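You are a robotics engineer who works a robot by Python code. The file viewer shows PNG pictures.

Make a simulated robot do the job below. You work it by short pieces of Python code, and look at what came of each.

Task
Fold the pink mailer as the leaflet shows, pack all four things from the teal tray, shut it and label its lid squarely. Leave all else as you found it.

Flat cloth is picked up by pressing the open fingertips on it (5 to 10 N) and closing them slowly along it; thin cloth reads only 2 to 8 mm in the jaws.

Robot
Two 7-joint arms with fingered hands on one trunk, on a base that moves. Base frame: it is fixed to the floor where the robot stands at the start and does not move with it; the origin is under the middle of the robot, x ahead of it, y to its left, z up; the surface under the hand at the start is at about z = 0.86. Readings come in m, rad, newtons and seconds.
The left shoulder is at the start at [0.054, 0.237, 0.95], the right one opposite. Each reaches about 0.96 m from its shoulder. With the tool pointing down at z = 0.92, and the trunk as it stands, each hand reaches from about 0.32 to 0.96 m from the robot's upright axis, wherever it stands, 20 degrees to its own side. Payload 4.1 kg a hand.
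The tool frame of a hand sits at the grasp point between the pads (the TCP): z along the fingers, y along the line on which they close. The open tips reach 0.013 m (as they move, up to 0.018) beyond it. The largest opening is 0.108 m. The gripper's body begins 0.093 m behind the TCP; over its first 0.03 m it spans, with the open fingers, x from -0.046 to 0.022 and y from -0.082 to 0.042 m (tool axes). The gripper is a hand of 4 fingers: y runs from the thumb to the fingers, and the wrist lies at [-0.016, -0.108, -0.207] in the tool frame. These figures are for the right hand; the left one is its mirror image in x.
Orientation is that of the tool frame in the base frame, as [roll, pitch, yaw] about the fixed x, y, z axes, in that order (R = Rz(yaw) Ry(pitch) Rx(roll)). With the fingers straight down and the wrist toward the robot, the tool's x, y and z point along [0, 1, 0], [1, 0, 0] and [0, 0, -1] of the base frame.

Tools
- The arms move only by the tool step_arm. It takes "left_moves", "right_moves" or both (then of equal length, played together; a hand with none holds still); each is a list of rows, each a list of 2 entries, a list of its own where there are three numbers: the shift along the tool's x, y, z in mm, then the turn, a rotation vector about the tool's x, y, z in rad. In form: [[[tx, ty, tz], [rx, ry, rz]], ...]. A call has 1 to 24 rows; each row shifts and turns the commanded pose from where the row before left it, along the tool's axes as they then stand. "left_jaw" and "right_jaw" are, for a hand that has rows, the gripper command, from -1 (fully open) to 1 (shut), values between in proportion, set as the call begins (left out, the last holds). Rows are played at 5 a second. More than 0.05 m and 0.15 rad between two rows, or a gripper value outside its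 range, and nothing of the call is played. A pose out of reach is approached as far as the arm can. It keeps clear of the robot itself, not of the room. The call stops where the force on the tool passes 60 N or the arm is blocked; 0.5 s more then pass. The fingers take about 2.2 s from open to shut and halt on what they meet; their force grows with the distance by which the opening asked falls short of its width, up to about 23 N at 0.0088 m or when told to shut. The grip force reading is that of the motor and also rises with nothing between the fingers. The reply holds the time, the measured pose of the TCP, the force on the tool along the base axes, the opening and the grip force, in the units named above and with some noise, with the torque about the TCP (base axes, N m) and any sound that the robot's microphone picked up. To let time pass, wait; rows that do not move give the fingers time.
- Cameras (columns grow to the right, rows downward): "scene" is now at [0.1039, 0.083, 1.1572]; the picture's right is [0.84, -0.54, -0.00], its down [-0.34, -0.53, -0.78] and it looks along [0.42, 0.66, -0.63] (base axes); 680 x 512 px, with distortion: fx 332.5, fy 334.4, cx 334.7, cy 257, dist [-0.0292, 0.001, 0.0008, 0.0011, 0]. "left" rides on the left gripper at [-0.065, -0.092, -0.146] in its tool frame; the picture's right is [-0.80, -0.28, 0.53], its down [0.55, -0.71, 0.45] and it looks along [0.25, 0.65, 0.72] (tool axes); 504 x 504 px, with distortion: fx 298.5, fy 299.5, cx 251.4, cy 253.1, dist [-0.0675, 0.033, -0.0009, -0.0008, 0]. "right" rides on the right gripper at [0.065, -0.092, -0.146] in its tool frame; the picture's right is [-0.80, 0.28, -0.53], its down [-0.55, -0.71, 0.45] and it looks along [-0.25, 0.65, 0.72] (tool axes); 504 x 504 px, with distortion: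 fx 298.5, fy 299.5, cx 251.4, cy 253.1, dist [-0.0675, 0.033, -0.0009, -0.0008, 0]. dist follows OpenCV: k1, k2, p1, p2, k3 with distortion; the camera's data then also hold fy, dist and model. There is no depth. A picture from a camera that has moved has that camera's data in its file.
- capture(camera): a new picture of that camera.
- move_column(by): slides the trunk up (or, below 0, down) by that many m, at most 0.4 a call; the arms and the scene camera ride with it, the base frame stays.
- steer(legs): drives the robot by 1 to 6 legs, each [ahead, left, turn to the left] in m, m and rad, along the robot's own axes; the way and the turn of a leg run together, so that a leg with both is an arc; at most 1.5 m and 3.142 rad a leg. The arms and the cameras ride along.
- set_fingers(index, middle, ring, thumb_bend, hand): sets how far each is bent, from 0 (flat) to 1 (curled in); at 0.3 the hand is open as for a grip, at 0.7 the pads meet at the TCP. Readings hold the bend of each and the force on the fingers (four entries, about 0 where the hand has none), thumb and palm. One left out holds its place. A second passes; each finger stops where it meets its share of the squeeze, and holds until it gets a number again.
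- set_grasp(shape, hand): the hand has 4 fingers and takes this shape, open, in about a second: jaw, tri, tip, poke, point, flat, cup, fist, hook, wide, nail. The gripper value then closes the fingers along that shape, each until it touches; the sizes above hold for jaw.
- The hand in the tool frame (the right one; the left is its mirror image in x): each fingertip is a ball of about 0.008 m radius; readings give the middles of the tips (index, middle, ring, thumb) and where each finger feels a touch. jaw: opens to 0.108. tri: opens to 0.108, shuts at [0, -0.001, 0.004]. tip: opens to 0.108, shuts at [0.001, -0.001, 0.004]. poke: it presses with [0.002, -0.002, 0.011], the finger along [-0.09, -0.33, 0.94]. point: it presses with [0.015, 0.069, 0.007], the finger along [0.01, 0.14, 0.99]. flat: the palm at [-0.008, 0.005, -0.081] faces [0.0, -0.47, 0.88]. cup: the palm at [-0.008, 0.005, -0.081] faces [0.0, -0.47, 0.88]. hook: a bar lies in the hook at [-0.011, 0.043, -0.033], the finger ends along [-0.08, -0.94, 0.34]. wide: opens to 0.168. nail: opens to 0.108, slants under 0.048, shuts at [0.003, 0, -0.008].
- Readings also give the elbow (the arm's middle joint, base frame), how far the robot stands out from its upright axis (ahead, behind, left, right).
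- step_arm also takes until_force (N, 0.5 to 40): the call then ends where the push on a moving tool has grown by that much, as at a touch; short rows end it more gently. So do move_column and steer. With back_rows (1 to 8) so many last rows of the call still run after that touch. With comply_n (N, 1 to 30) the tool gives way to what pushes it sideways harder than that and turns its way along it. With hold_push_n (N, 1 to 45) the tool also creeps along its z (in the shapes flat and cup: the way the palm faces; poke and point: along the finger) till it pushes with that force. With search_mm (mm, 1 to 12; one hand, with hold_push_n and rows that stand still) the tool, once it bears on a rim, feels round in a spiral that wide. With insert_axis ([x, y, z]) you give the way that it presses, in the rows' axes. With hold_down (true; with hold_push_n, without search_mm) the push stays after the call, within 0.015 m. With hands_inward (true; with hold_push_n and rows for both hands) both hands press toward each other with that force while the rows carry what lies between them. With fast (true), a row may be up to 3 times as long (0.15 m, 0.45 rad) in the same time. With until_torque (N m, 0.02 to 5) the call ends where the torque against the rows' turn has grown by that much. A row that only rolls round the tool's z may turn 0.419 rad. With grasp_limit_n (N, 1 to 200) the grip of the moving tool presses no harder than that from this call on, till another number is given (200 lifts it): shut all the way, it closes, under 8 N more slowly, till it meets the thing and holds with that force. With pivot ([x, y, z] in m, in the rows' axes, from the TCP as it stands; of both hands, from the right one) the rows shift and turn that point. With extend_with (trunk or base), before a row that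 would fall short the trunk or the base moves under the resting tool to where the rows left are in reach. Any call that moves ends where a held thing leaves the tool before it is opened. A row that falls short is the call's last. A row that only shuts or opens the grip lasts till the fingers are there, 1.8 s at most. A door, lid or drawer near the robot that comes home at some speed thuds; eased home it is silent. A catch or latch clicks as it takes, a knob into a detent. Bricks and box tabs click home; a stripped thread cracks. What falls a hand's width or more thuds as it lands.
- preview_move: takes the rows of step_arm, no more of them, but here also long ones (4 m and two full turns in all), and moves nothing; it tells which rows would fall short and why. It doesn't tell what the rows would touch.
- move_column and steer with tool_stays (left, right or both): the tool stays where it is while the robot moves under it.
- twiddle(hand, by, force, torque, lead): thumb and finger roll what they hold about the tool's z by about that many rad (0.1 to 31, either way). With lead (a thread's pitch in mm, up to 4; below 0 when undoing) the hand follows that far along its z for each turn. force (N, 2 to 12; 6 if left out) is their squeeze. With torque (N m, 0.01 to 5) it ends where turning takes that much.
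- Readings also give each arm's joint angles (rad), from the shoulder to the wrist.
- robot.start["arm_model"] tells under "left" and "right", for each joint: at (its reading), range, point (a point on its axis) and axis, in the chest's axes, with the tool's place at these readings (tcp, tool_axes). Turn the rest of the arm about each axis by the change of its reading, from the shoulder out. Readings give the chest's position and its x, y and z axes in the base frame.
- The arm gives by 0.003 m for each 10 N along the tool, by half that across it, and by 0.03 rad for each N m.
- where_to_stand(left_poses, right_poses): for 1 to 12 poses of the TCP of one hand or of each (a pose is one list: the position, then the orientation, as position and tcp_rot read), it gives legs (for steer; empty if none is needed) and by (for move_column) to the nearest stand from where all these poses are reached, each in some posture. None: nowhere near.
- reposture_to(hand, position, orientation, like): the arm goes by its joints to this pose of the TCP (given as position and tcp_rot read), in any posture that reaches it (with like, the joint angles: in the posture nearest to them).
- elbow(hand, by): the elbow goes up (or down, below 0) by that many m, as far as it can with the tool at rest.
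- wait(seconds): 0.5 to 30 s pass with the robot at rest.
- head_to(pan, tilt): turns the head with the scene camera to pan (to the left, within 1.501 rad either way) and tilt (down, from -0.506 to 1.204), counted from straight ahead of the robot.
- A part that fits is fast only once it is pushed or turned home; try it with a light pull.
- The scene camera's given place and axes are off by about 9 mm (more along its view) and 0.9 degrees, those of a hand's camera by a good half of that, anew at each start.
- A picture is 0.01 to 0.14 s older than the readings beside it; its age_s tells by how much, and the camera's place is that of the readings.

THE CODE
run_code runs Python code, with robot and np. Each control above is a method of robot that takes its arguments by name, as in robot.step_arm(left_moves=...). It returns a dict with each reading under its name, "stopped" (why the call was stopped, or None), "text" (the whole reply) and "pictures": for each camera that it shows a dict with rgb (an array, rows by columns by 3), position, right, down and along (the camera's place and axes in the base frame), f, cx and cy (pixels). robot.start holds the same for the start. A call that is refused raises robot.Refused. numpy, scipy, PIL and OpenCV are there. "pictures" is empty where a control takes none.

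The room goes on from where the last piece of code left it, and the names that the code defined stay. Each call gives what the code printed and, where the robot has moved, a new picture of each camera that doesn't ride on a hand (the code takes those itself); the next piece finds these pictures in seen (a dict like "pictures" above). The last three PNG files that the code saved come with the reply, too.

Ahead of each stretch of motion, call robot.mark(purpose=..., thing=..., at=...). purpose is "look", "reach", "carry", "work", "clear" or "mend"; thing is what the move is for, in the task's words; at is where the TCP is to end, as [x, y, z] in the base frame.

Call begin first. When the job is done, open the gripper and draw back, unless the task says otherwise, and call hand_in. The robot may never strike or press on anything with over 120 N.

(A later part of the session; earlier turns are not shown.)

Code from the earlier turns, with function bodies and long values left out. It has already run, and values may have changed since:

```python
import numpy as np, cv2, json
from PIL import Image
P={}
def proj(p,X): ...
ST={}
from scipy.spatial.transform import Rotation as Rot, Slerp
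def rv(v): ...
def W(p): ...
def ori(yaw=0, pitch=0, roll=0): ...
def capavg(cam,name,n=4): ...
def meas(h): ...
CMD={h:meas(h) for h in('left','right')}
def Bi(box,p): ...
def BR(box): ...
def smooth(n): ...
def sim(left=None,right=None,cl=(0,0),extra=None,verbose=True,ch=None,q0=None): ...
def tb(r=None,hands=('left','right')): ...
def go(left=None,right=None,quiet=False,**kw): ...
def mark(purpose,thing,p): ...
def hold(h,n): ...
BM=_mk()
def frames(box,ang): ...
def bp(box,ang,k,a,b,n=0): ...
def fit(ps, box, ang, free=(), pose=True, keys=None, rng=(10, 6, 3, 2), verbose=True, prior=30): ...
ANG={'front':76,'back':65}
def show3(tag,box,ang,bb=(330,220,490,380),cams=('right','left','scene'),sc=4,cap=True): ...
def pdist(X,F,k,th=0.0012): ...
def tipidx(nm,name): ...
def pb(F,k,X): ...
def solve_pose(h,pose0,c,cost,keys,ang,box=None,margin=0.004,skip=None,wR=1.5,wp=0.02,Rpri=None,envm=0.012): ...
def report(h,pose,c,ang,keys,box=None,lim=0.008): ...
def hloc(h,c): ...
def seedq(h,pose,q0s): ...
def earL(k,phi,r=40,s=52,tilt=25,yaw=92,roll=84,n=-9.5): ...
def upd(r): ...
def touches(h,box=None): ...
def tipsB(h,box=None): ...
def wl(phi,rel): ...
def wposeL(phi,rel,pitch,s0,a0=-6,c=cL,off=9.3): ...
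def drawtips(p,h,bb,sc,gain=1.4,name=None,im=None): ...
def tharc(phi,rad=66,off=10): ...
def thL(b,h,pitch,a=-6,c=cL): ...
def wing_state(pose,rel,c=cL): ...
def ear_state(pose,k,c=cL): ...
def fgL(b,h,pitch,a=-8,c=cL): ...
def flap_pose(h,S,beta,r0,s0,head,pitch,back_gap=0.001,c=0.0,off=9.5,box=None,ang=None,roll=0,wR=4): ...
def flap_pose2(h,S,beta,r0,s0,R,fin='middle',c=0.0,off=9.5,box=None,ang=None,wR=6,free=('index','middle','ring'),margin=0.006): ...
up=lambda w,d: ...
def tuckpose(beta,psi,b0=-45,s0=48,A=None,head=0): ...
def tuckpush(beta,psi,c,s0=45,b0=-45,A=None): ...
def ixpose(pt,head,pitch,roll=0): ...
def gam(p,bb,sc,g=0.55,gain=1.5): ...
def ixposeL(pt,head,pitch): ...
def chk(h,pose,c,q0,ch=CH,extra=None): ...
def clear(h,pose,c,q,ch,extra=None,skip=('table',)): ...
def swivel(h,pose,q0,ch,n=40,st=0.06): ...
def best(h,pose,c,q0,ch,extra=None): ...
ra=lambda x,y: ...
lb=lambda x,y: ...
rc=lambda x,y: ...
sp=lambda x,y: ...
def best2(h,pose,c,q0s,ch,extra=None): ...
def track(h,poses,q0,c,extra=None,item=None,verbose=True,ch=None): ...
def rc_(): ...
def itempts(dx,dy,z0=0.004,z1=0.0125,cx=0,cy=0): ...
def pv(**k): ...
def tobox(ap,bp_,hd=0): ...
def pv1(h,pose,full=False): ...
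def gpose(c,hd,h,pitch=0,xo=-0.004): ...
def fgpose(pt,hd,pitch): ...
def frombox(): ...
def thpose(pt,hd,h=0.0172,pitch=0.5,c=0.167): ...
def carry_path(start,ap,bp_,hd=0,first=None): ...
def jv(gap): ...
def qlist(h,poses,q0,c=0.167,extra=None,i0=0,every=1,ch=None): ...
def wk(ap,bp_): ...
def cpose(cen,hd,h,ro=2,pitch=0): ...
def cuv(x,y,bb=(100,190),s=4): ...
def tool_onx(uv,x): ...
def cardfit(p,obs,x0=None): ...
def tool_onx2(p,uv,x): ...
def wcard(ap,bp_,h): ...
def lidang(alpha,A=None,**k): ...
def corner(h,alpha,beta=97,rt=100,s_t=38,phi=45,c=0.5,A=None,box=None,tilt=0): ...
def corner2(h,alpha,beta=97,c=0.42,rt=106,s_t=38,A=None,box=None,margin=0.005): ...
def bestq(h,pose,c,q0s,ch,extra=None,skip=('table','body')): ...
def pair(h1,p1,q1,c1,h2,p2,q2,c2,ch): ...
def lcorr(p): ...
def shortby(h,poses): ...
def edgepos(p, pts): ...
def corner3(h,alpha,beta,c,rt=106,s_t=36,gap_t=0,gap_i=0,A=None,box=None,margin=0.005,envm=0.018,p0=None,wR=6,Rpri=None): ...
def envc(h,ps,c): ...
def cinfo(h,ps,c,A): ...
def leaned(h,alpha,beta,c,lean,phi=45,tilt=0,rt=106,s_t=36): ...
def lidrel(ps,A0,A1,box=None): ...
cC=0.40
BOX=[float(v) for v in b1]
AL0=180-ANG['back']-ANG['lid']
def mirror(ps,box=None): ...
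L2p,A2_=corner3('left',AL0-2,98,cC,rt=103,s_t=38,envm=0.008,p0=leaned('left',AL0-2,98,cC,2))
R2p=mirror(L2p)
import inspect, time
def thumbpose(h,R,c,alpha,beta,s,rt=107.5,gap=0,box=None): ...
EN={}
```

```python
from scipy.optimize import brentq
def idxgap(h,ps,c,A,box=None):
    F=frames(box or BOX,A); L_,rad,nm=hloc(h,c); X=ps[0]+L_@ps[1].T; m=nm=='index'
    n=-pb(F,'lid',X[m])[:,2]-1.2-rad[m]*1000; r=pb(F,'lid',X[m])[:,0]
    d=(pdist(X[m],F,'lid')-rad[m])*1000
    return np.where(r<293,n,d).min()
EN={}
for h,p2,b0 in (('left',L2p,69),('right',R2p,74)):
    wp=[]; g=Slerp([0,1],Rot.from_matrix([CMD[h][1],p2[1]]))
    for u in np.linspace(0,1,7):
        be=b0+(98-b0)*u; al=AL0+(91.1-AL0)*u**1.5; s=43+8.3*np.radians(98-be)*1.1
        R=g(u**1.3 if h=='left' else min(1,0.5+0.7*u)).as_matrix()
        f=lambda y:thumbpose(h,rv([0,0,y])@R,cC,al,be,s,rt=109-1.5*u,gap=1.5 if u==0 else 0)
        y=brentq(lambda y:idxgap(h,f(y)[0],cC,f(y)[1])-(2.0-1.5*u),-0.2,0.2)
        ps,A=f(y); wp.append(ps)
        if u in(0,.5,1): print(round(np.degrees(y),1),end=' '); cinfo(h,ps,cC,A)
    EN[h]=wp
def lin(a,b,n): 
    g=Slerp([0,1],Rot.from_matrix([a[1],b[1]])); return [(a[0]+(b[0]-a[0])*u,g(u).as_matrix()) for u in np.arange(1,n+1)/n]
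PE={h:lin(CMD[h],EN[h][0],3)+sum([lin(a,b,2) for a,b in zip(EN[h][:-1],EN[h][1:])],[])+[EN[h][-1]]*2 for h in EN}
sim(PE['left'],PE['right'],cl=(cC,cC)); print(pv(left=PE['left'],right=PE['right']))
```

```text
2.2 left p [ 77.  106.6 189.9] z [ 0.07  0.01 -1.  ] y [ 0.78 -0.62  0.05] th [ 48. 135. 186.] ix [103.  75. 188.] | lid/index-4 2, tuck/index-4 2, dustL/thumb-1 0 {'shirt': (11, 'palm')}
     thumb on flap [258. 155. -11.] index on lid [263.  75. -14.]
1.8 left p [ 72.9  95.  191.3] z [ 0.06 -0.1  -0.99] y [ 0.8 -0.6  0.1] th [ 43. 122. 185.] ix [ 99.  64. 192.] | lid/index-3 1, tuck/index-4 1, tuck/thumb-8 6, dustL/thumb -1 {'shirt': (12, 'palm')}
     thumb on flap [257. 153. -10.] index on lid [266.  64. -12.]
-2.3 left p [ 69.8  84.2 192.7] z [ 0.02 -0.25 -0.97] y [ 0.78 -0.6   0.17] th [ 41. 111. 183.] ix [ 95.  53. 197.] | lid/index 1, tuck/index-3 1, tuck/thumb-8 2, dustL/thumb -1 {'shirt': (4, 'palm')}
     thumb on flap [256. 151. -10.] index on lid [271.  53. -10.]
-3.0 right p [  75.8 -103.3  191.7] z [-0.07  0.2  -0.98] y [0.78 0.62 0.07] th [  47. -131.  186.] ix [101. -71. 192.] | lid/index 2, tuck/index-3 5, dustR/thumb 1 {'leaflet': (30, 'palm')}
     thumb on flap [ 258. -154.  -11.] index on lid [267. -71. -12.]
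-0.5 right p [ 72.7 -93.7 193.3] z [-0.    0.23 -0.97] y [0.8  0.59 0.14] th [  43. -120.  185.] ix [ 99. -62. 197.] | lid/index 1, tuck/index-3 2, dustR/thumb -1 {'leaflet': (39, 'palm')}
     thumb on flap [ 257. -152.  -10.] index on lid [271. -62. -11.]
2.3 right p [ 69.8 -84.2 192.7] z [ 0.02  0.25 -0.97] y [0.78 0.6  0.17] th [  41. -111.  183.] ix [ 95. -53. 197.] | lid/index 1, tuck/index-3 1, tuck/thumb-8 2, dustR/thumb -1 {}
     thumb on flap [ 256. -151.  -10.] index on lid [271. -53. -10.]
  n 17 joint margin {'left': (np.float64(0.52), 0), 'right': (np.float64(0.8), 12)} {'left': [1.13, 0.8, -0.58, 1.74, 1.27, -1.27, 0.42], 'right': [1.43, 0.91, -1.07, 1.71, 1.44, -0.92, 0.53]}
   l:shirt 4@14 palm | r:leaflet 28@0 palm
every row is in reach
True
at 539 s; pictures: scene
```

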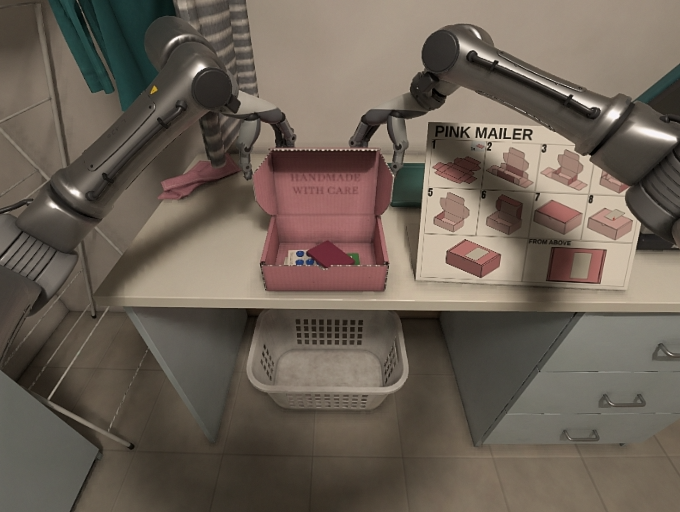

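```python
EN={}
gL=Slerp([0,1],Rot.from_matrix([CMD['left'][1],L2p[1]])); RLf=gL(0.8).as_matrix(); RRf=mirror((L2p[0],RLf))[1]
for h,Rf,b0 in (('left',RLf,69),('right',RRf,74)):
    wp=[]; g=Slerp([0,1],Rot.from_matrix([CMD[h][1],Rf]))
    for u in np.linspace(0,1,7):
        be=b0+(98-b0)*u; al=AL0+(91.1-AL0)*u**1.5; s=43+8.3*np.radians(98-be)*1.1
        R=g(u**1.2 if h=='left' else min(1,0.5+0.7*u)).as_matrix()
        f=lambda y:thumbpose(h,rv([0,0,y])@R,cC,al,be,s,rt=109-1.5*u,gap=1.5 if u==0 else 0)
        y=brentq(lambda y:idxgap(h,f(y)[0],cC,f(y)[1])-(2.0-1.5*u),-0.2,0.2)
        ps,A=f(y); wp.append(ps)
        if u==1: cinfo(h,ps,cC,A)
    EN[h]=wp
PE={h:lin(CMD[h],EN[h][0],3)+sum([lin(a,b,2) for a,b in zip(EN[h][:-1],EN[h][1:])],[])+[EN[h][-1]]*2 for h in EN}
sim(PE['left'],PE['right'],cl=(cC,cC))
mark('work','dust flaps of the pink mailer',EN['right'][-1][0])
r=go(PE['left'],PE['right'],left_jaw=2*cC-1)
for h in('left','right'): print(h,tipsB(h),touches(h))
for c in('right','left','scene'): capavg(c,c[0]+'_m1')
A1_=lidang(91.1,dustL=98,dustR=98)
bx,an=fit([P['r_m1'],P['l_m1'],P['s_m1']],BOX,A1_,free=('lid','dustL','dustR','tuck','back','front'))
show3('m1',bx,an,bb=(230,70,450,300),sc=3,cap=False)
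```

```text
left p [ 69.8  83.8 191.7] z [ 0.03 -0.2  -0.98] y [ 0.78 -0.61  0.15] th [ 41. 111. 183.] ix [ 95.  52. 195.] | lid/index 1, tuck/index-3 1, tuck/thumb-8 -0, dustL/thumb -1 {'shirt': (10, 'palm')}
     thumb on flap [256. 151. -10.] index on lid [269.  52. -10.]
right p [ 69.8 -83.8 191.7] z [ 0.03  0.2  -0.98] y [0.78 0.61 0.15] th [  41. -111.  183.] ix [ 95. -52. 195.] | lid/index 1, tuck/index-3 1, tuck/thumb-8 -0, dustR/thumb -1 {}
     thumb on flap [ 256. -151.  -10.] index on lid [269. -52. -10.]
  n 17 joint margin {'left': (np.float64(0.52), 0), 'right': (np.float64(0.8), 12)} {'left': [1.15, 0.8, -0.61, 1.75, 1.25, -1.29, 0.42], 'right': [1.45, 0.9, -1.1, 1.72, 1.41, -0.95, 0.54]}
   l:shirt 10@0 palm | r:leaflet 29@0 palm
t 542.7 stopped None ["left joints allow a turn about the tool's z of: [1.571, -2.793]", "right joints allow a turn about the tool's z of: [2.618, -1.571]"]
   left [152.  136.2 190.2] err [ 0.5 -0.9 -1.5] [0.2 0.1 0.1] F [ 1.   0.7 -0.5] M [ 0.    0.05 -0.01] gap 0.0572 ff [1.2, 0.0, 0.0, 0.0, 1.5, 0.1] q [1.1, 0.7, -0.47, 1.74, 1.16, -1.43, 0.38]
   right [155.8 -30.1 190.7] err [ 0.8  0.3 -1. ] [-0.1  0.2 -0.2] F [-0.7 -0.1  0.1] M [0.04 0.01 0.02] gap 0.065 ff [0.0, 0.1, 0.0, 0.0, 0.8, 0.0] q [1.46, 0.9, -1.11, 1.72, 1.42, -0.94, 0.55]
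left [[95.3, 52.4, 193.6], [105.3, 66.5, 192.0], [115.5, 82.3, 191.9], [44.9, 105.4, 181.6]] [[89.8, 52.7, 193.2], None, None, [47.6, 97.6, 183.1]]
right [[96.8, -52.1, 193.9], [108.1, -66.6, 190.9], [118.1, -79.7, 191.9], [41.0, -111.0, 181.1]] [None, None, None, [42.6, -103.1, 181.7]]
fit box [0.0829, 0.052, 1.4159] {'lid': np.float64(6.9), 'dustL': np.float64(101.5), 'dustR': np.float64(95.8), 'tuck': np.float64(70.7), 'back': np.float64(81.8), 'front': np.float64(83.8)} n [103, 107, 261] med 0.43 {'lid': 77, 'dustL': 37, 'dustR': 22, 'tuck': 96, 'back': 2, 'front': 54}
at 543 s; pictures: scene, r.png, l.png, s.png
```

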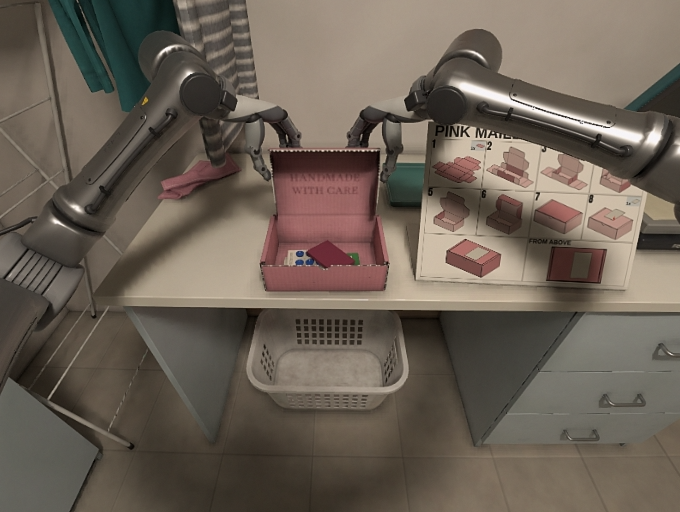

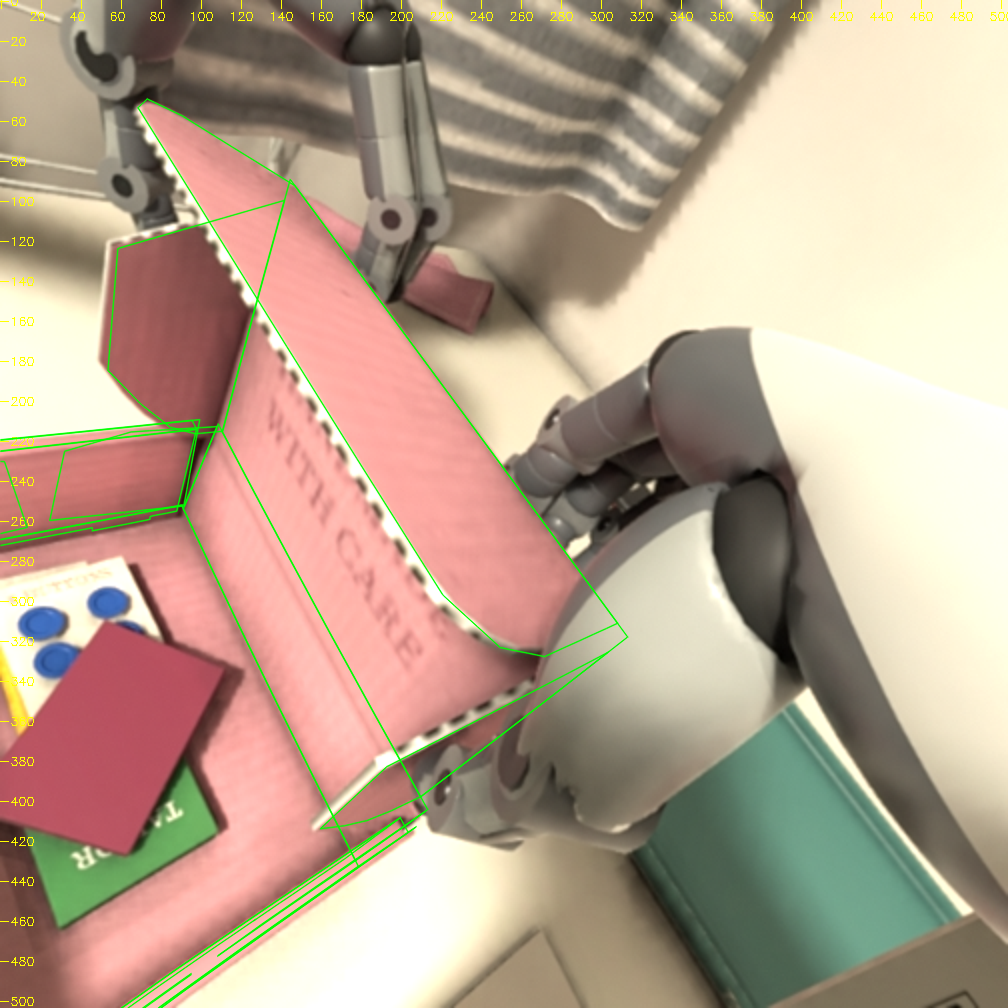

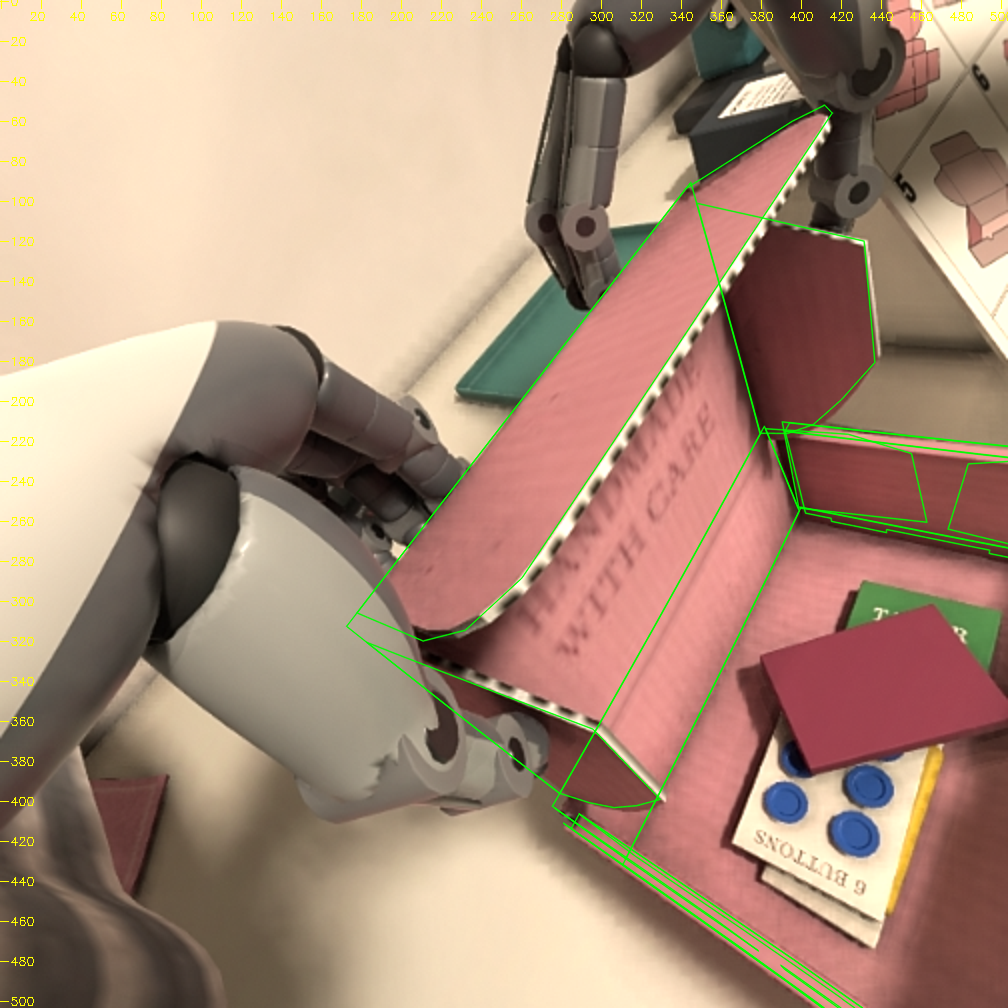

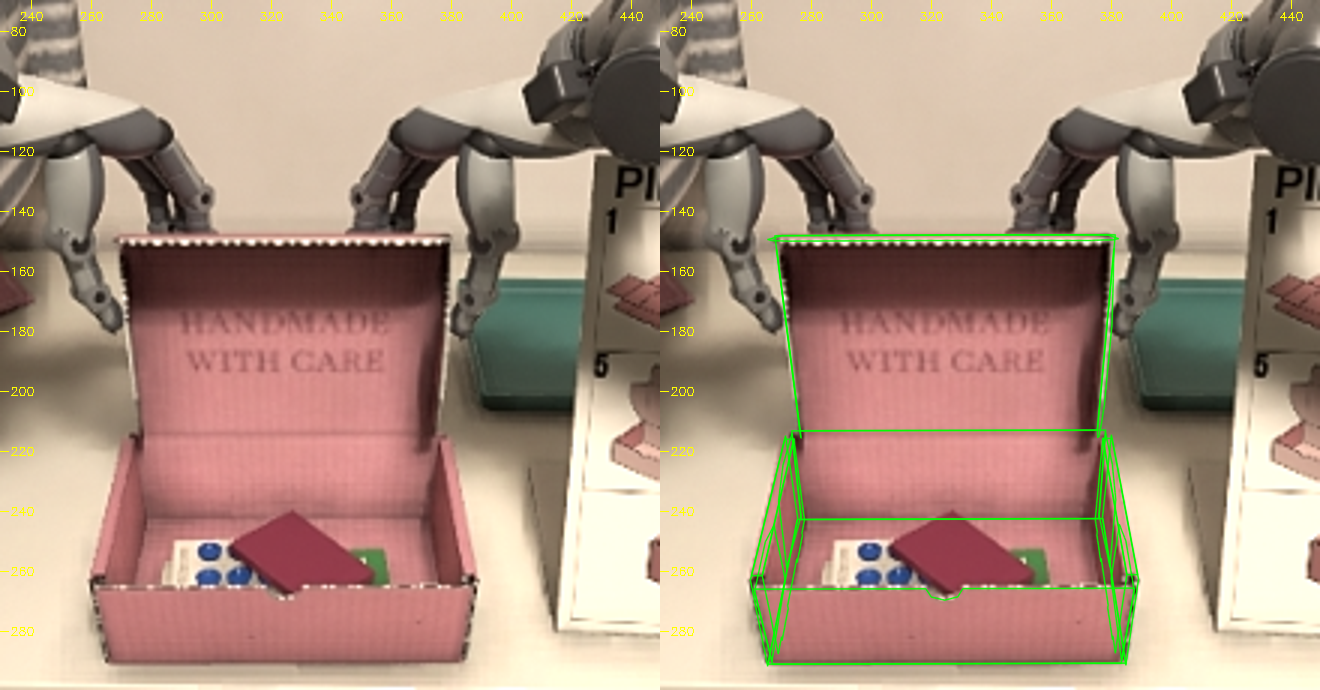

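```python
G0={h:CMD[h] for h in CMD}
def lidpose(h,al,drift):
    A=lidang(al); ps=lidrel(G0[h],A1_,A); Rl=frames(BOX,A)['lid'][0]
    return (ps[0]-Rl[:,0]*drift/1000,ps[1])
dr=lambda al:np.interp(91.1-al,[0,5,16,53],[0,1.5,3,6.5])
als=91.1-16.1*smooth(8)
PL={h:[lidpose(h,a,dr(a)) for a in als] for h in G0}
sim(PL['left'],PL['right'],cl=(cC,cC))
mark('work','lid of the pink mailer',PL['right'][-1][0])
r=go(PL['left'],PL['right'])
for h in('left','right'): print(h,tipsB(h),touches(h))
for c in('right','left','scene'): capavg(c,c[0]+'_m2')
bx,an=fit([P['r_m2'],P['l_m2'],P['s_m2']],BOX,lidang(75,dustL=100,dustR=96),free=('lid','dustL','dustR','tuck','back','front'))
print('alpha',180-an['lid']-an['back'])
show3('m2',bx,an,bb=(230,70,450,300),sc=3,cap=False)
```

```text
n 8 joint margin {'left': (np.float64(0.48), 7), 'right': (np.float64(0.51), 7)} {'left': [0.93, 0.78, -0.51, 2.04, 0.9, -1.23, 0.44], 'right': [1.31, 0.98, -1.11, 2.01, 0.89, -0.84, 0.8]}
   l:shirt 13@0 palm
t 545.0 stopped None ["left joints allow a turn about the tool's z of: [3.491, -1.222]", "right joints allow a turn about the tool's z of: [2.269, -3.491]"]
   left [119.5 135.1 181.3] err [-0.8 -1.4  0.7] [-0.1  0.4 -0. ] F [0.1 1.6 0.7] M [ 0.02  0.05 -0.02] gap 0.0551 ff [0.7, 0.0, 0.0, 0.0, 1.3, 0.1] q [0.92, 0.73, -0.47, 2.04, 0.89, -1.29, 0.42]
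   right [123.4 -30.3 180. ] err [-0.5  0.8 -0.6] [0.1 0.1 0.3] F [ 0.1 -0.2  0.6] M [ 0.02  0.03 -0.02] gap 0.065 ff [0.8, 0.0, 0.0, 0.0, 0.6, 0.0] q [1.3, 0.99, -1.1, 2.01, 0.9, -0.84, 0.79]
left [[58.9, 52.4, 188.3], [69.2, 68.7, 189.7], [75.6, 84.5, 193.1], [14.6, 106.5, 165.7]] [[47.1, 51.7, 216.6], None, None, [15.8, 99.1, 165.4]]
right [[62.1, -51.3, 190.5], [73.9, -65.7, 190.7], [83.4, -78.7, 194.4], [12.7, -109.2, 163.6]] [[49.9, -51.7, 217.2], None, None, [13.1, -102.7, 163.6]]
fit box [0.0733, 0.0503, 2.8658] {'lid': np.float64(10.8), 'dustL': np.float64(98.6), 'dustR': np.float64(97.6), 'tuck': np.float64(73.6), 'back': np.float64(86.8), 'front': np.float64(85.0)} n [105, 56, 294] med 0.36 {'lid': 79, 'dustL': 32, 'dustR': 25, 'tuck': 101, 'back': 2, 'front': 54}
alpha 82.37393781946963
at 545 s; pictures: scene, r.png, l.png, s.png
```

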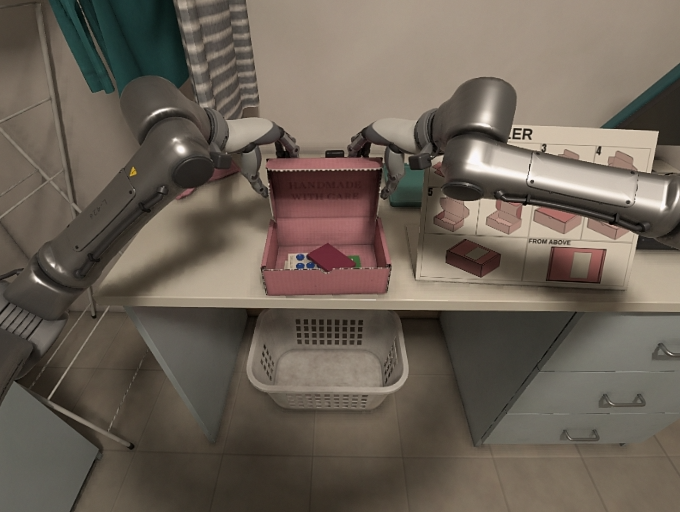

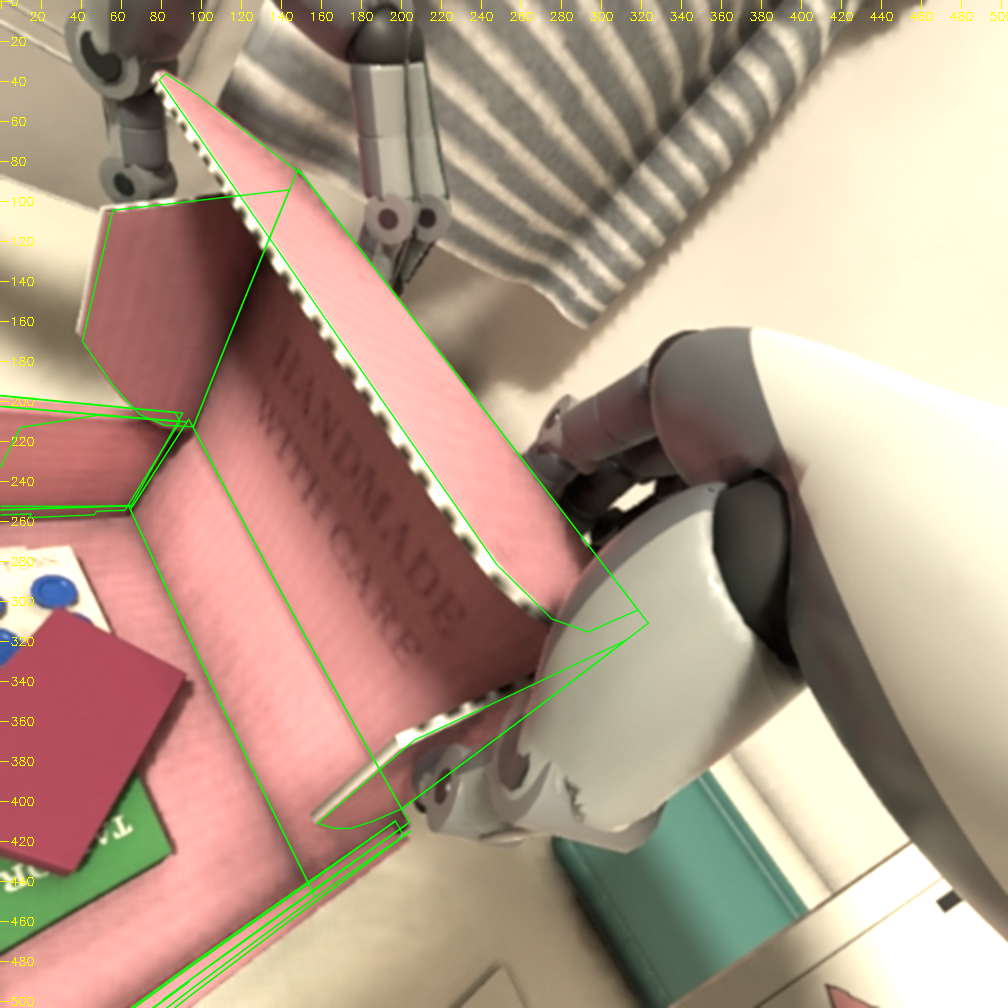

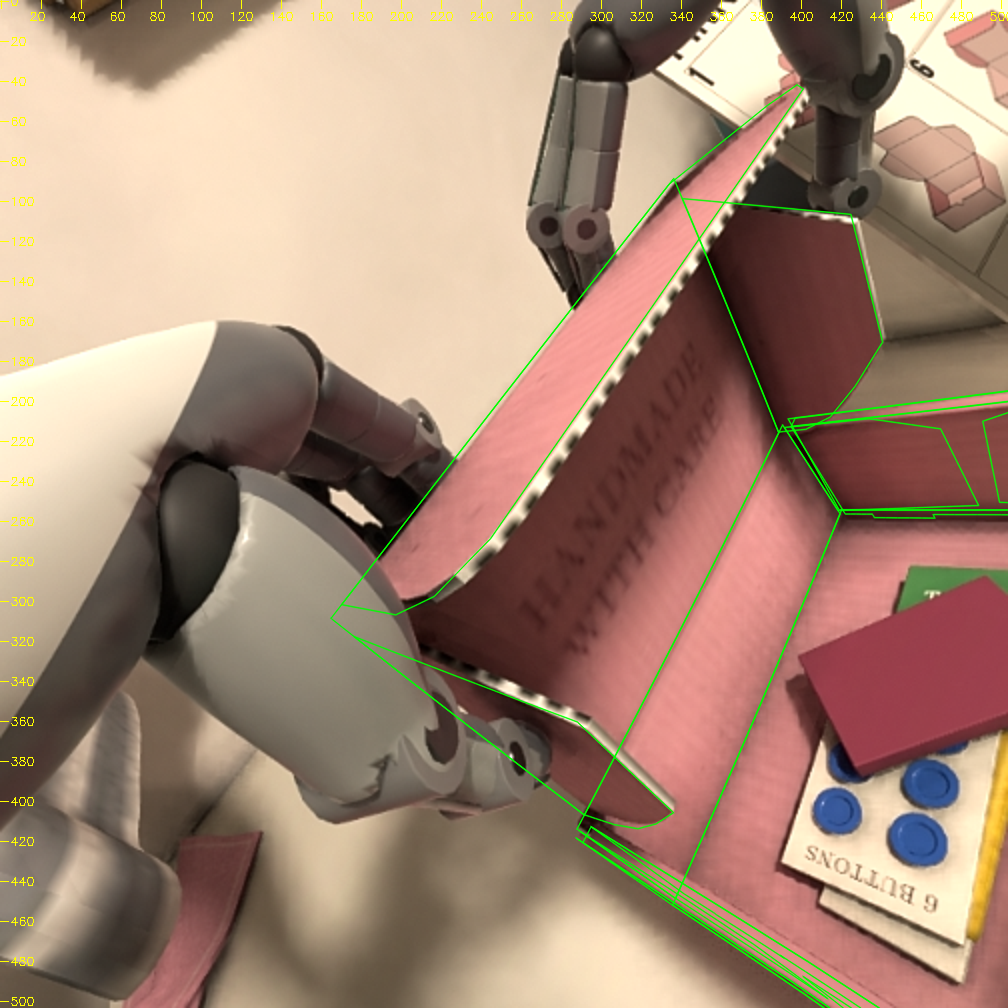

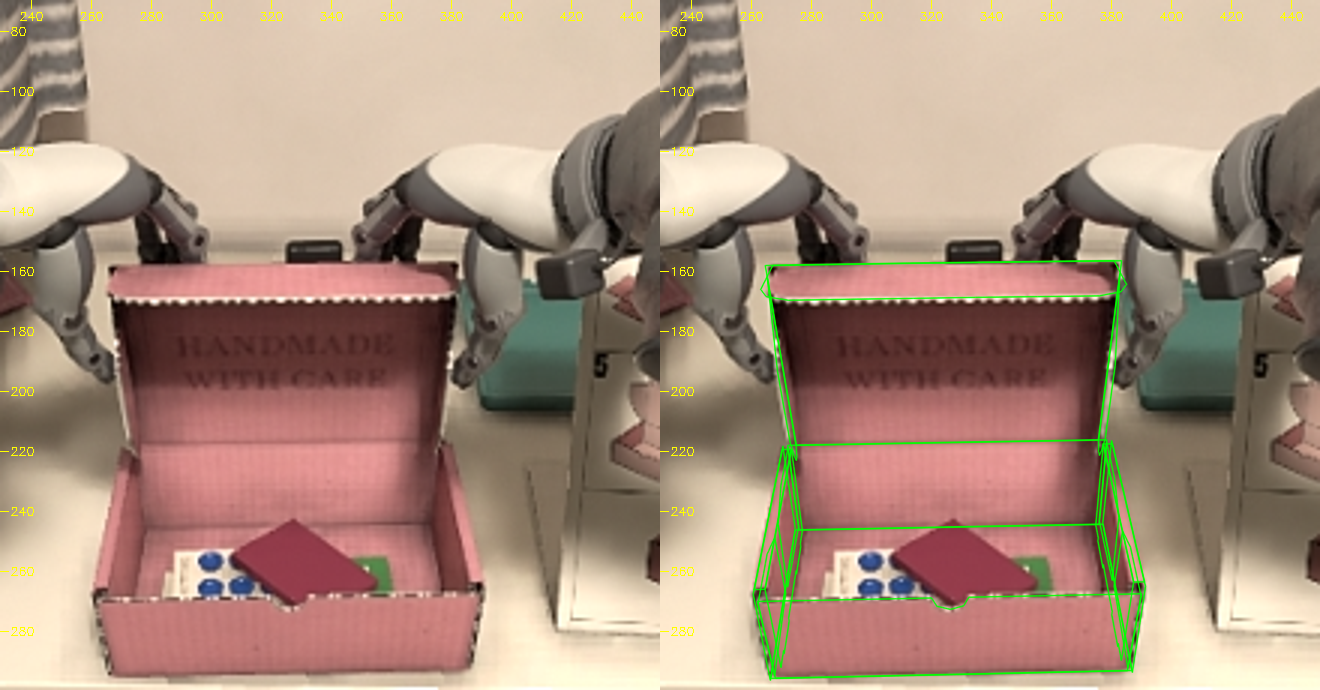

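```python
BOX0=list(BOX); BOX=[float(x) for x in bx]; AN2={k:float(v) for k,v in an.items()}
F_=frames(BOX,AN2)
def showhand(p,hs,name,sc=3,bb=None):
    im=cv2.resize(p['rgb'].astype(np.uint8),None,fx=sc,fy=sc,interpolation=cv2.INTER_CUBIC).copy()
    for h,ps,c in hs:
        L_,rad,nm=hloc(h,c); X=W(ps[0]+L_@ps[1].T); u=proj(p,X); d=(X-np.array(p['position']))@np.array(p['along'])
        for a,r_,dd,n in zip(u,rad,d,nm):
            if dd>0.03 and n in('thumb','index','palm') and np.abs(a).max()<2000: cv2.circle(im,(int((a[0]+.5)*sc),int((a[1]+.5)*sc)),int(p['f']*r_/dd*sc),{'thumb':(0,255,0),'index':(0,128,255),'palm':(255,255,0)}[n],1)
    if bb: im=im[bb[1]*sc:bb[3]*sc,bb[0]*sc:bb[2]*sc]
    Image.fromarray(im).save(name+'.png')
cs={h:1-ST[h+'_finger_gap']/0.108 for h in('left','right')}
cL=(0.42,0.42,0.42,0.55)
for h,c in (('left',cL),('right',0.4)):
    ps=meas(h); L_,rad,nm=hloc(h,c); X=ps[0]+L_@ps[1].T
    print(h,'tips model',np.round(Bi(BOX,X[tipidx(nm,'thumb')])*1000,1),np.round(Bi(BOX,X[tipidx(nm,'index')])*1000,1),'read',tipsB(h))
    for n in('thumb','index','palm'):
        m=nm==n; q=pb(F_,'tuck',X[m])-[293,0,0]
        print(n); print(np.c_[np.round(q),np.round(rad[m]*1000),np.round((pdist(X[m],F_,'tuck')-rad[m])*1000)].astype(int).tolist())
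hs=[('left',meas('left'),cL),('right',meas('right'),0.4)]
showhand(P['s_m2'],hs,'s',6,(220,100,440,230)); showhand(P['r_m2'],hs,'r',2); showhand(P['l_m2'],hs,'l',2)
print(BM['tuck'],BM['lid'])
```

```text
left tips model [ 30.7 104.6 167.5] [ 72.5  50.6 191. ] read [[70.6, 51.9, 188.3], [81.5, 67.9, 189.7], [88.3, 83.4, 193.1], [27.9, 107.2, 165.7]]
thumb
[[70, 119, -40, 14, 32], [67, 119, -32, 14, 24], [63, 118, -24, 14, 16], [59, 117, -16, 14, 9], [55, 117, -7, 14, 2], [52, 116, 1, 14, -1], [48, 116, 9, 14, 0], [48, 116, 9, 10, 4], [44, 115, 16, 10, 8], [40, 114, 23, 10, 14], [36, 113, 30, 10, 20], [32, 112, 37, 10, 27], [32, 112, 37, 9, 28], [26, 108, 46, 9, 36], [21, 105, 54, 9, 44]]
index
[[24, 72, -52, 8, 42], [20, 70, -45, 8, 36], [16, 67, -38, 8, 29], [11, 65, -32, 8, 22], [7, 62, -25, 8, 15], [2, 59, -18, 8, 8], [-2, 57, -11, 8, 2], [-2, 57, -11, 8, 2], [-6, 55, -3, 8, -3], [-9, 54, 5, 8, 1], [-13, 52, 12, 8, 8], [-13, 52, 12, 8, 8], [-17, 51, 25, 8, 20]]
palm
[[94, 133, -52, 15, 55], [87, 128, -52, 15, 50], [81, 123, -52, 15, 45], [75, 117, -52, 15, 41], [69, 112, -52, 15, 38], [62, 106, -52, 15, 36], [56, 101, -52, 15, 36], [50, 96, -52, 15, 36], [44, 90, -52, 15, 36], [37, 85, -52, 15, 36], [31, 80, -52, 15, 36], [80, 149, -55, 15, 61], [74, 144, -55, 15, 56], [68, 138, -55, 15, 52], [61, 133, -55, 15, 48], [55, 128, -55, 15, 44], [49, 122, -55, 15, 42], [43, 117, -55, 15, 40], [36, 111, -55, 15, 39], [30, 106, -55, 15, 38], [24, 101, -55, 15, 38], [18, 95, -55, 15, 38], [67, 164, -57, 15, 70], [61, 159, -57, 15, 65], [55, 153, -57, 15, 60], [48, 148, -57, 15, 57], [42, 143, -57, 15, 53], [36, 137, -57, 15, 51], [30, 132, -57, 15, 48], [23, 127, -57, 15, 46], [17, 121, -57, 15, 44], [11, 116, -57, 15, 42], [5, 110, -57, 15, 42]]
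right tips model [  20.3 -109.5  163.5] [ 70.5 -51.7 190.2] read [[70.9, -52.0, 190.5], [82.3, -66.7, 190.7], [91.4, -79.9, 194.4], [19.9, -108.4, 163.6]]
thumb
[[77, -117, -38, 14, 30], [73, -117, -29, 14, 22], [70, -117, -21, 14, 14], [66, -116, -13, 14, 8], [63, -116, -5, 14, 3], [59, -116, 4, 14, 1], [56, -115, 12, 14, 4], [56, -115, 12, 10, 8], [52, -115, 19, 10, 12], [48, -115, 27, 10, 18], [45, -115, 34, 10, 25], [41, -114, 41, 10, 31], [41, -114, 41, 9, 32], [36, -112, 51, 9, 41], [30, -109, 60, 9, 50]]
index
[[28, -72, -50, 8, 41], [24, -70, -43, 8, 34], [19, -68, -37, 8, 27], [14, -65, -30, 8, 20], [10, -63, -23, 8, 13], [5, -60, -16, 8, 7], [1, -58, -10, 8, 0], [1, -58, -10, 8, 0], [-3, -56, -2, 8, -6], [-7, -55, 6, 8, -1], [-10, -53, 14, 8, 7], [-10, -53, 14, 8, 7], [-15, -52, 26, 8, 20]]
palm
[[101, -130, -49, 15, 55], [94, -125, -49, 15, 49], [88, -120, -49, 15, 44], [81, -115, -49, 15, 40], [75, -110, -49, 15, 37], [68, -105, -49, 15, 34], [62, -100, -49, 15, 33], [55, -94, -49, 15, 33], [49, -89, -50, 15, 33], [42, -84, -50, 15, 33], [36, -79, -50, 15, 33], [88, -146, -52, 15, 60], [81, -141, -52, 15, 55], [75, -136, -52, 15, 50], [68, -131, -52, 15, 46], [62, -126, -52, 15, 42], [55, -121, -52, 15, 40], [49, -116, -52, 15, 38], [42, -111, -52, 15, 37], [36, -106, -52, 15, 36], [29, -101, -52, 15, 36], [23, -96, -52, 15, 36], [76, -162, -55, 15, 69], [69, -157, -55, 15, 64], [63, -152, -55, 15, 59], [56, -147, -55, 15, 54], [50, -142, -55, 15, 51], [43, -137, -55, 15, 48], [37, -132, -55, 15, 46], [30, -127, -55, 15, 44], [24, -122, -55, 15, 42], [17, -117, -55, 15, 40], [11, -112, -55, 15, 40]]
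('lid', (293, 0), (0, -1), [(293, -103), (340, -103), (353, -98), (360, -85), (360, 85), (353, 98), (340, 103), (293, 103)]) ('back', (148.5, 0), (0, -1), [(148.5, -107.5), (293, -107.5), (293, 107.5), (148.5, 107.5)])
at 545 s; pictures: s.png, r.png, l.png
```

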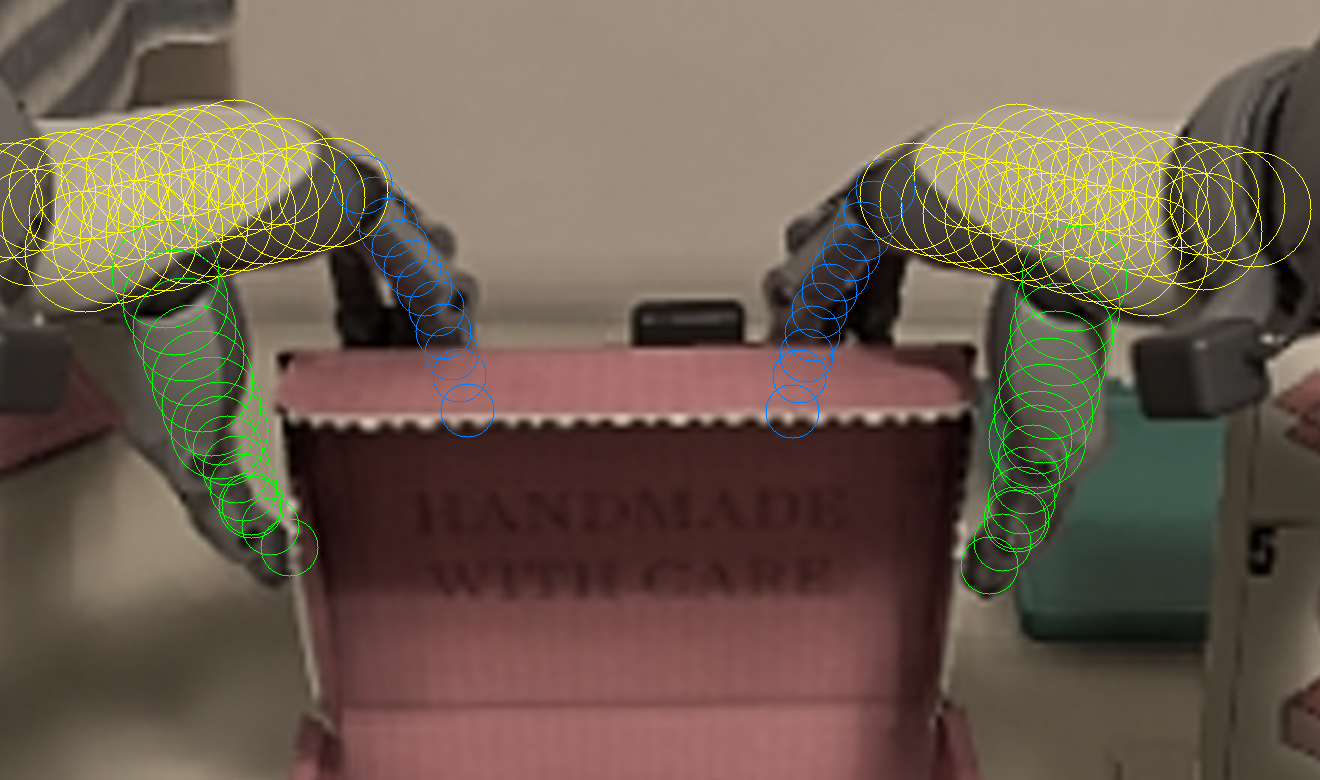

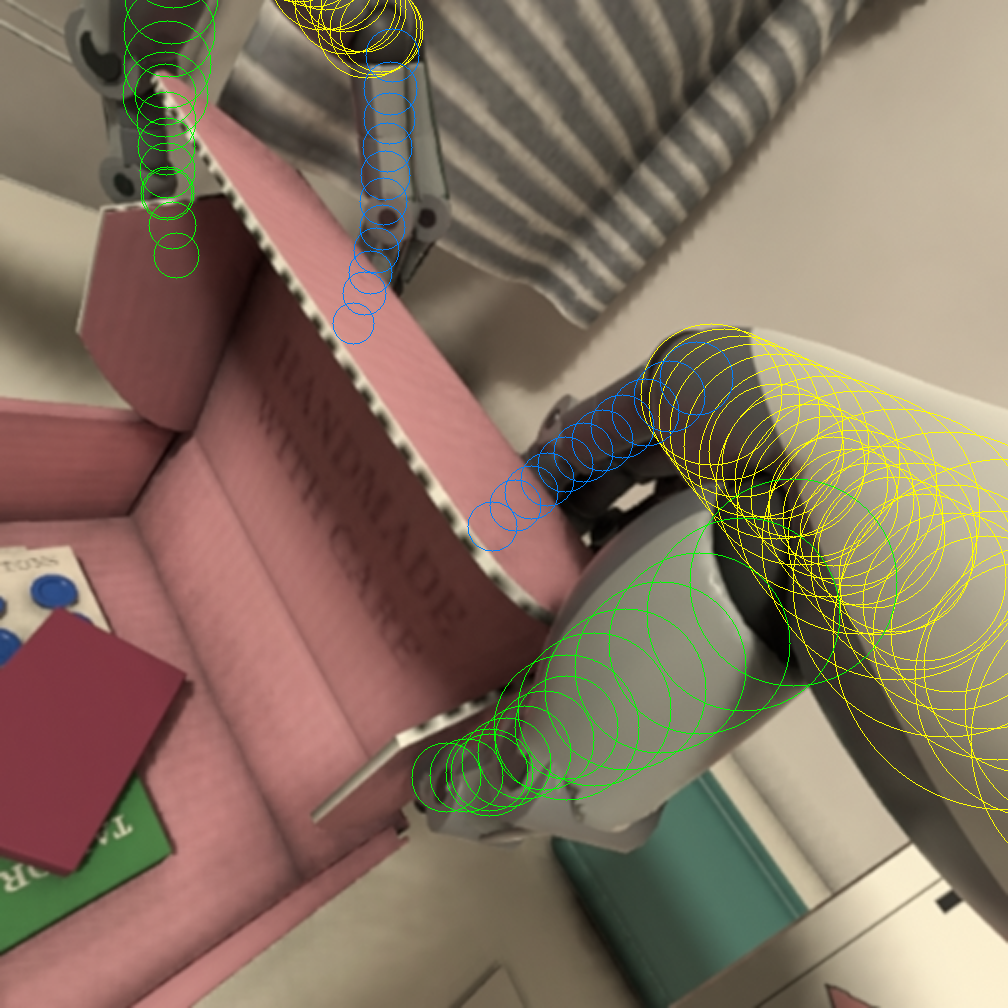

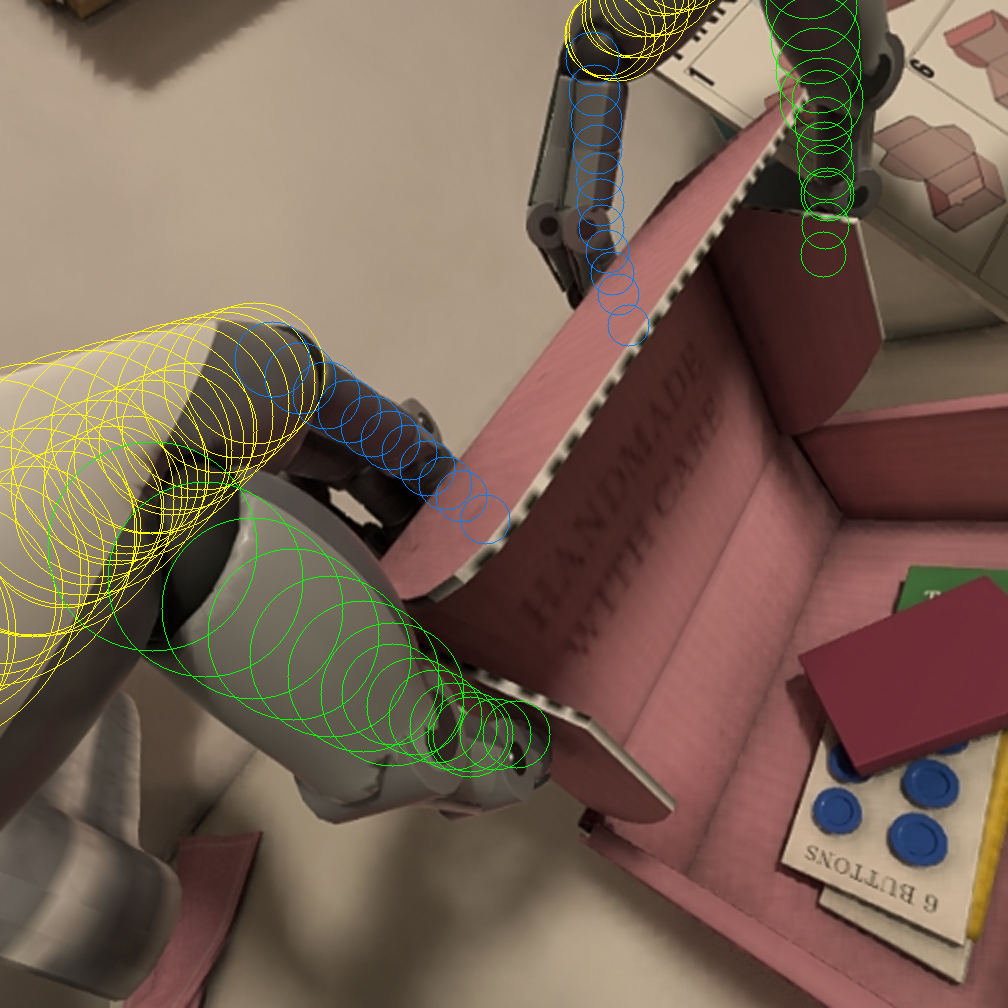

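```python
def lidA(al,A0): return lidang(al,A0)
def edgeturn(ps,A,box,delta):
    e=bp(box,A,'lid',293,0,0); ax=-BR(box)[:,1]; D=rv(ax*np.radians(delta))
    return (e+D@(ps[0]-e),D@ps[1])
def handpath(h,g,A0,box,al,delta,back,dn=0):
    A=lidA(al,A0); ps=lidrel(g,A0,A,box); ps=edgeturn(ps,A,box,delta)
    return (ps[0]+BR(box)@np.array([back,0,-dn])/1000,ps[1]),A
G1={h:CMD[h] for h in CMD}; al2=180-AN2['lid']-AN2['back']; CH={'left':(0.42,0.42,0.42,0.52),'right':0.4}
for h,d in(('left',17),('right',22)):
    for al,dd in((al2,0),(al2,d),(70,d),(55,d*0.7),(45,d*.3)):
        ps,A=handpath(h,G1[h],AN2,BOX,al,dd,0); print(round(al),dd,end=' '); cinfo(h,ps,CH[h],A)
u=smooth(10)
PL={h:[handpath(h,G1[h],AN2,BOX,al2,d*x,12*min(1,x*2),1.0*x)[0] for x in u] for h,d in(('left',17),('right',22))}
q=sim(PL['left'],PL['right'],cl=(0.45,cC))
PL2={h:[handpath(h,G1[h],AN2,BOX,al2+(45-al2)*x,d*(1-.7*x),12,1.0)[0] for x in u] for h,d in(('left',17),('right',22))}
q=sim(PL2['left'],PL2['right'],cl=(0.45,cC),q0=q)
```

```text
82 0 left p [ 51.2  83.8 180.6] z [ 0.3  -0.21 -0.93] y [ 0.69 -0.63  0.36] th [ 31. 107. 166.] ix [ 73.  52. 190.] | lid/index-4 -3, tuck/index-4 -3, tuck/thumb-9 0, dustL/thumb -5 {}
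     thumb on flap [245. 143.  -5.] index on lid [264.  52. -10.]
82 17 left p [ 62.6  83.8 179.8] z [ 0.56 -0.21 -0.81] y [ 0.56 -0.63  0.55] th [ 47. 107. 160.] ix [ 81.  52. 196.] | lid/index-4 -3, tuck/index-4 -3, tuck/thumb-10 4, dustL/thumb -8 {}
     thumb on flap [237. 127.  -3.] index on lid [268.  52. -18.]
70 17 left p [ 40.4  83.8 174. ] z [ 0.71 -0.21 -0.67] y [ 0.43 -0.63  0.65] th [ 30. 107. 151.] ix [ 55.  52. 193.] | lid/index-4 -3, tuck/index-4 -3, tuck/thumb-10 4, dustL/thumb -8 {}
     thumb on flap [237. 127.  -3.] index on lid [268.  52. -18.]
55 11.899999999999999 left p [ 13.1  83.8 159. ] z [ 0.82 -0.21 -0.53] y [ 0.31 -0.63  0.72] th [  6. 107. 135.] ix [ 24.  52. 181.] | lid/index-4 -3, tuck/index-4 -3, tuck/thumb-10 3, dustL/thumb -7 {}
     thumb on flap [239. 132.  -3.] index on lid [266.  52. -16.]
45 5.1 left p [ -4.3  83.8 143.9] z [ 0.85 -0.21 -0.49] y [ 0.27 -0.63  0.73] th [-10. 107. 119.] ix [  5.  52. 166.] | lid/index-4 -3, tuck/index-4 -3, tuck/thumb-9 1, dustL/thumb -6 {}
     thumb on flap [242. 138.  -4.] index on lid [265.  52. -13.]
82 0 right p [ 46.5 -83.7 180.6] z [ 0.31  0.19 -0.93] y [0.73 0.59 0.36] th [  21. -110.  164.] ix [ 71. -53. 191.] | lid/index-4 -5, tuck/index-4 -5, tuck/thumb-9 2, dustR/thumb -2 {}
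     thumb on flap [ 245. -152.   -9.] index on lid [264. -53.  -8.]
82 22 right p [ 61.5 -83.7 178.5] z [ 0.63  0.19 -0.75] y [0.54 0.59 0.61] th [  44. -110.  153.] ix [ 80. -53. 197.] | lid/index-4 -5, tuck/index-4 -5, dustR/thumb -4 {}
     thumb on flap [ 231. -131.   -6.] index on lid [269. -53. -18.]
70 22 right p [ 39.7 -83.7 172.4] z [ 0.78  0.19 -0.6 ] y [0.4  0.59 0.71] th [  28. -110.  144.] ix [ 54. -53. 195.] | lid/index-4 -5, tuck/index-4 -5, dustR/thumb -4 {}
     thumb on flap [ 231. -131.   -6.] index on lid [269. -53. -18.]
55 15.399999999999999 right p [ 11.7 -83.7 156.9] z [ 0.86  0.19 -0.48] y [0.29 0.59 0.76] th [   4. -110.  127.] ix [ 23. -53. 181.] | lid/index-4 -5, tuck/index-4 -5, tuck/thumb-11 5, dustR/thumb -3 {}
     thumb on flap [ 234. -138.   -7.] index on lid [267. -53. -15.]
45 6.6 right p [ -6.9 -83.7 141.1] z [ 0.87  0.19 -0.46] y [0.27 0.59 0.76] th [ -14. -110.  111.] ix [  4. -53. 166.] | lid/index-4 -5, tuck/index-4 -5, tuck/thumb-10 3, dustR/thumb -2 {}
     thumb on flap [ 240. -147.   -8.] index on lid [265. -53. -11.]
  n 10 joint margin {'left': (np.float64(0.46), 9), 'right': (np.float64(0.51), 1)} {'left': [0.81, 0.72, -0.51, 2.06, 0.59, -1.04, 0.33], 'right': [1.07, 0.89, -1.02, 1.99, 0.29, -0.73, 0.85]}
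   
  n 10 joint margin {'left': (np.float64(0.29), 8), 'right': (np.float64(0.42), 6)} {'left': [0.43, 0.59, -0.53, 2.23, -0.03, -0.69, 0.24], 'right': [0.64, 0.76, -0.86, 2.09, -0.44, -0.61, 0.88]}
at 545 s; pictures: none, as the robot has not moved
```

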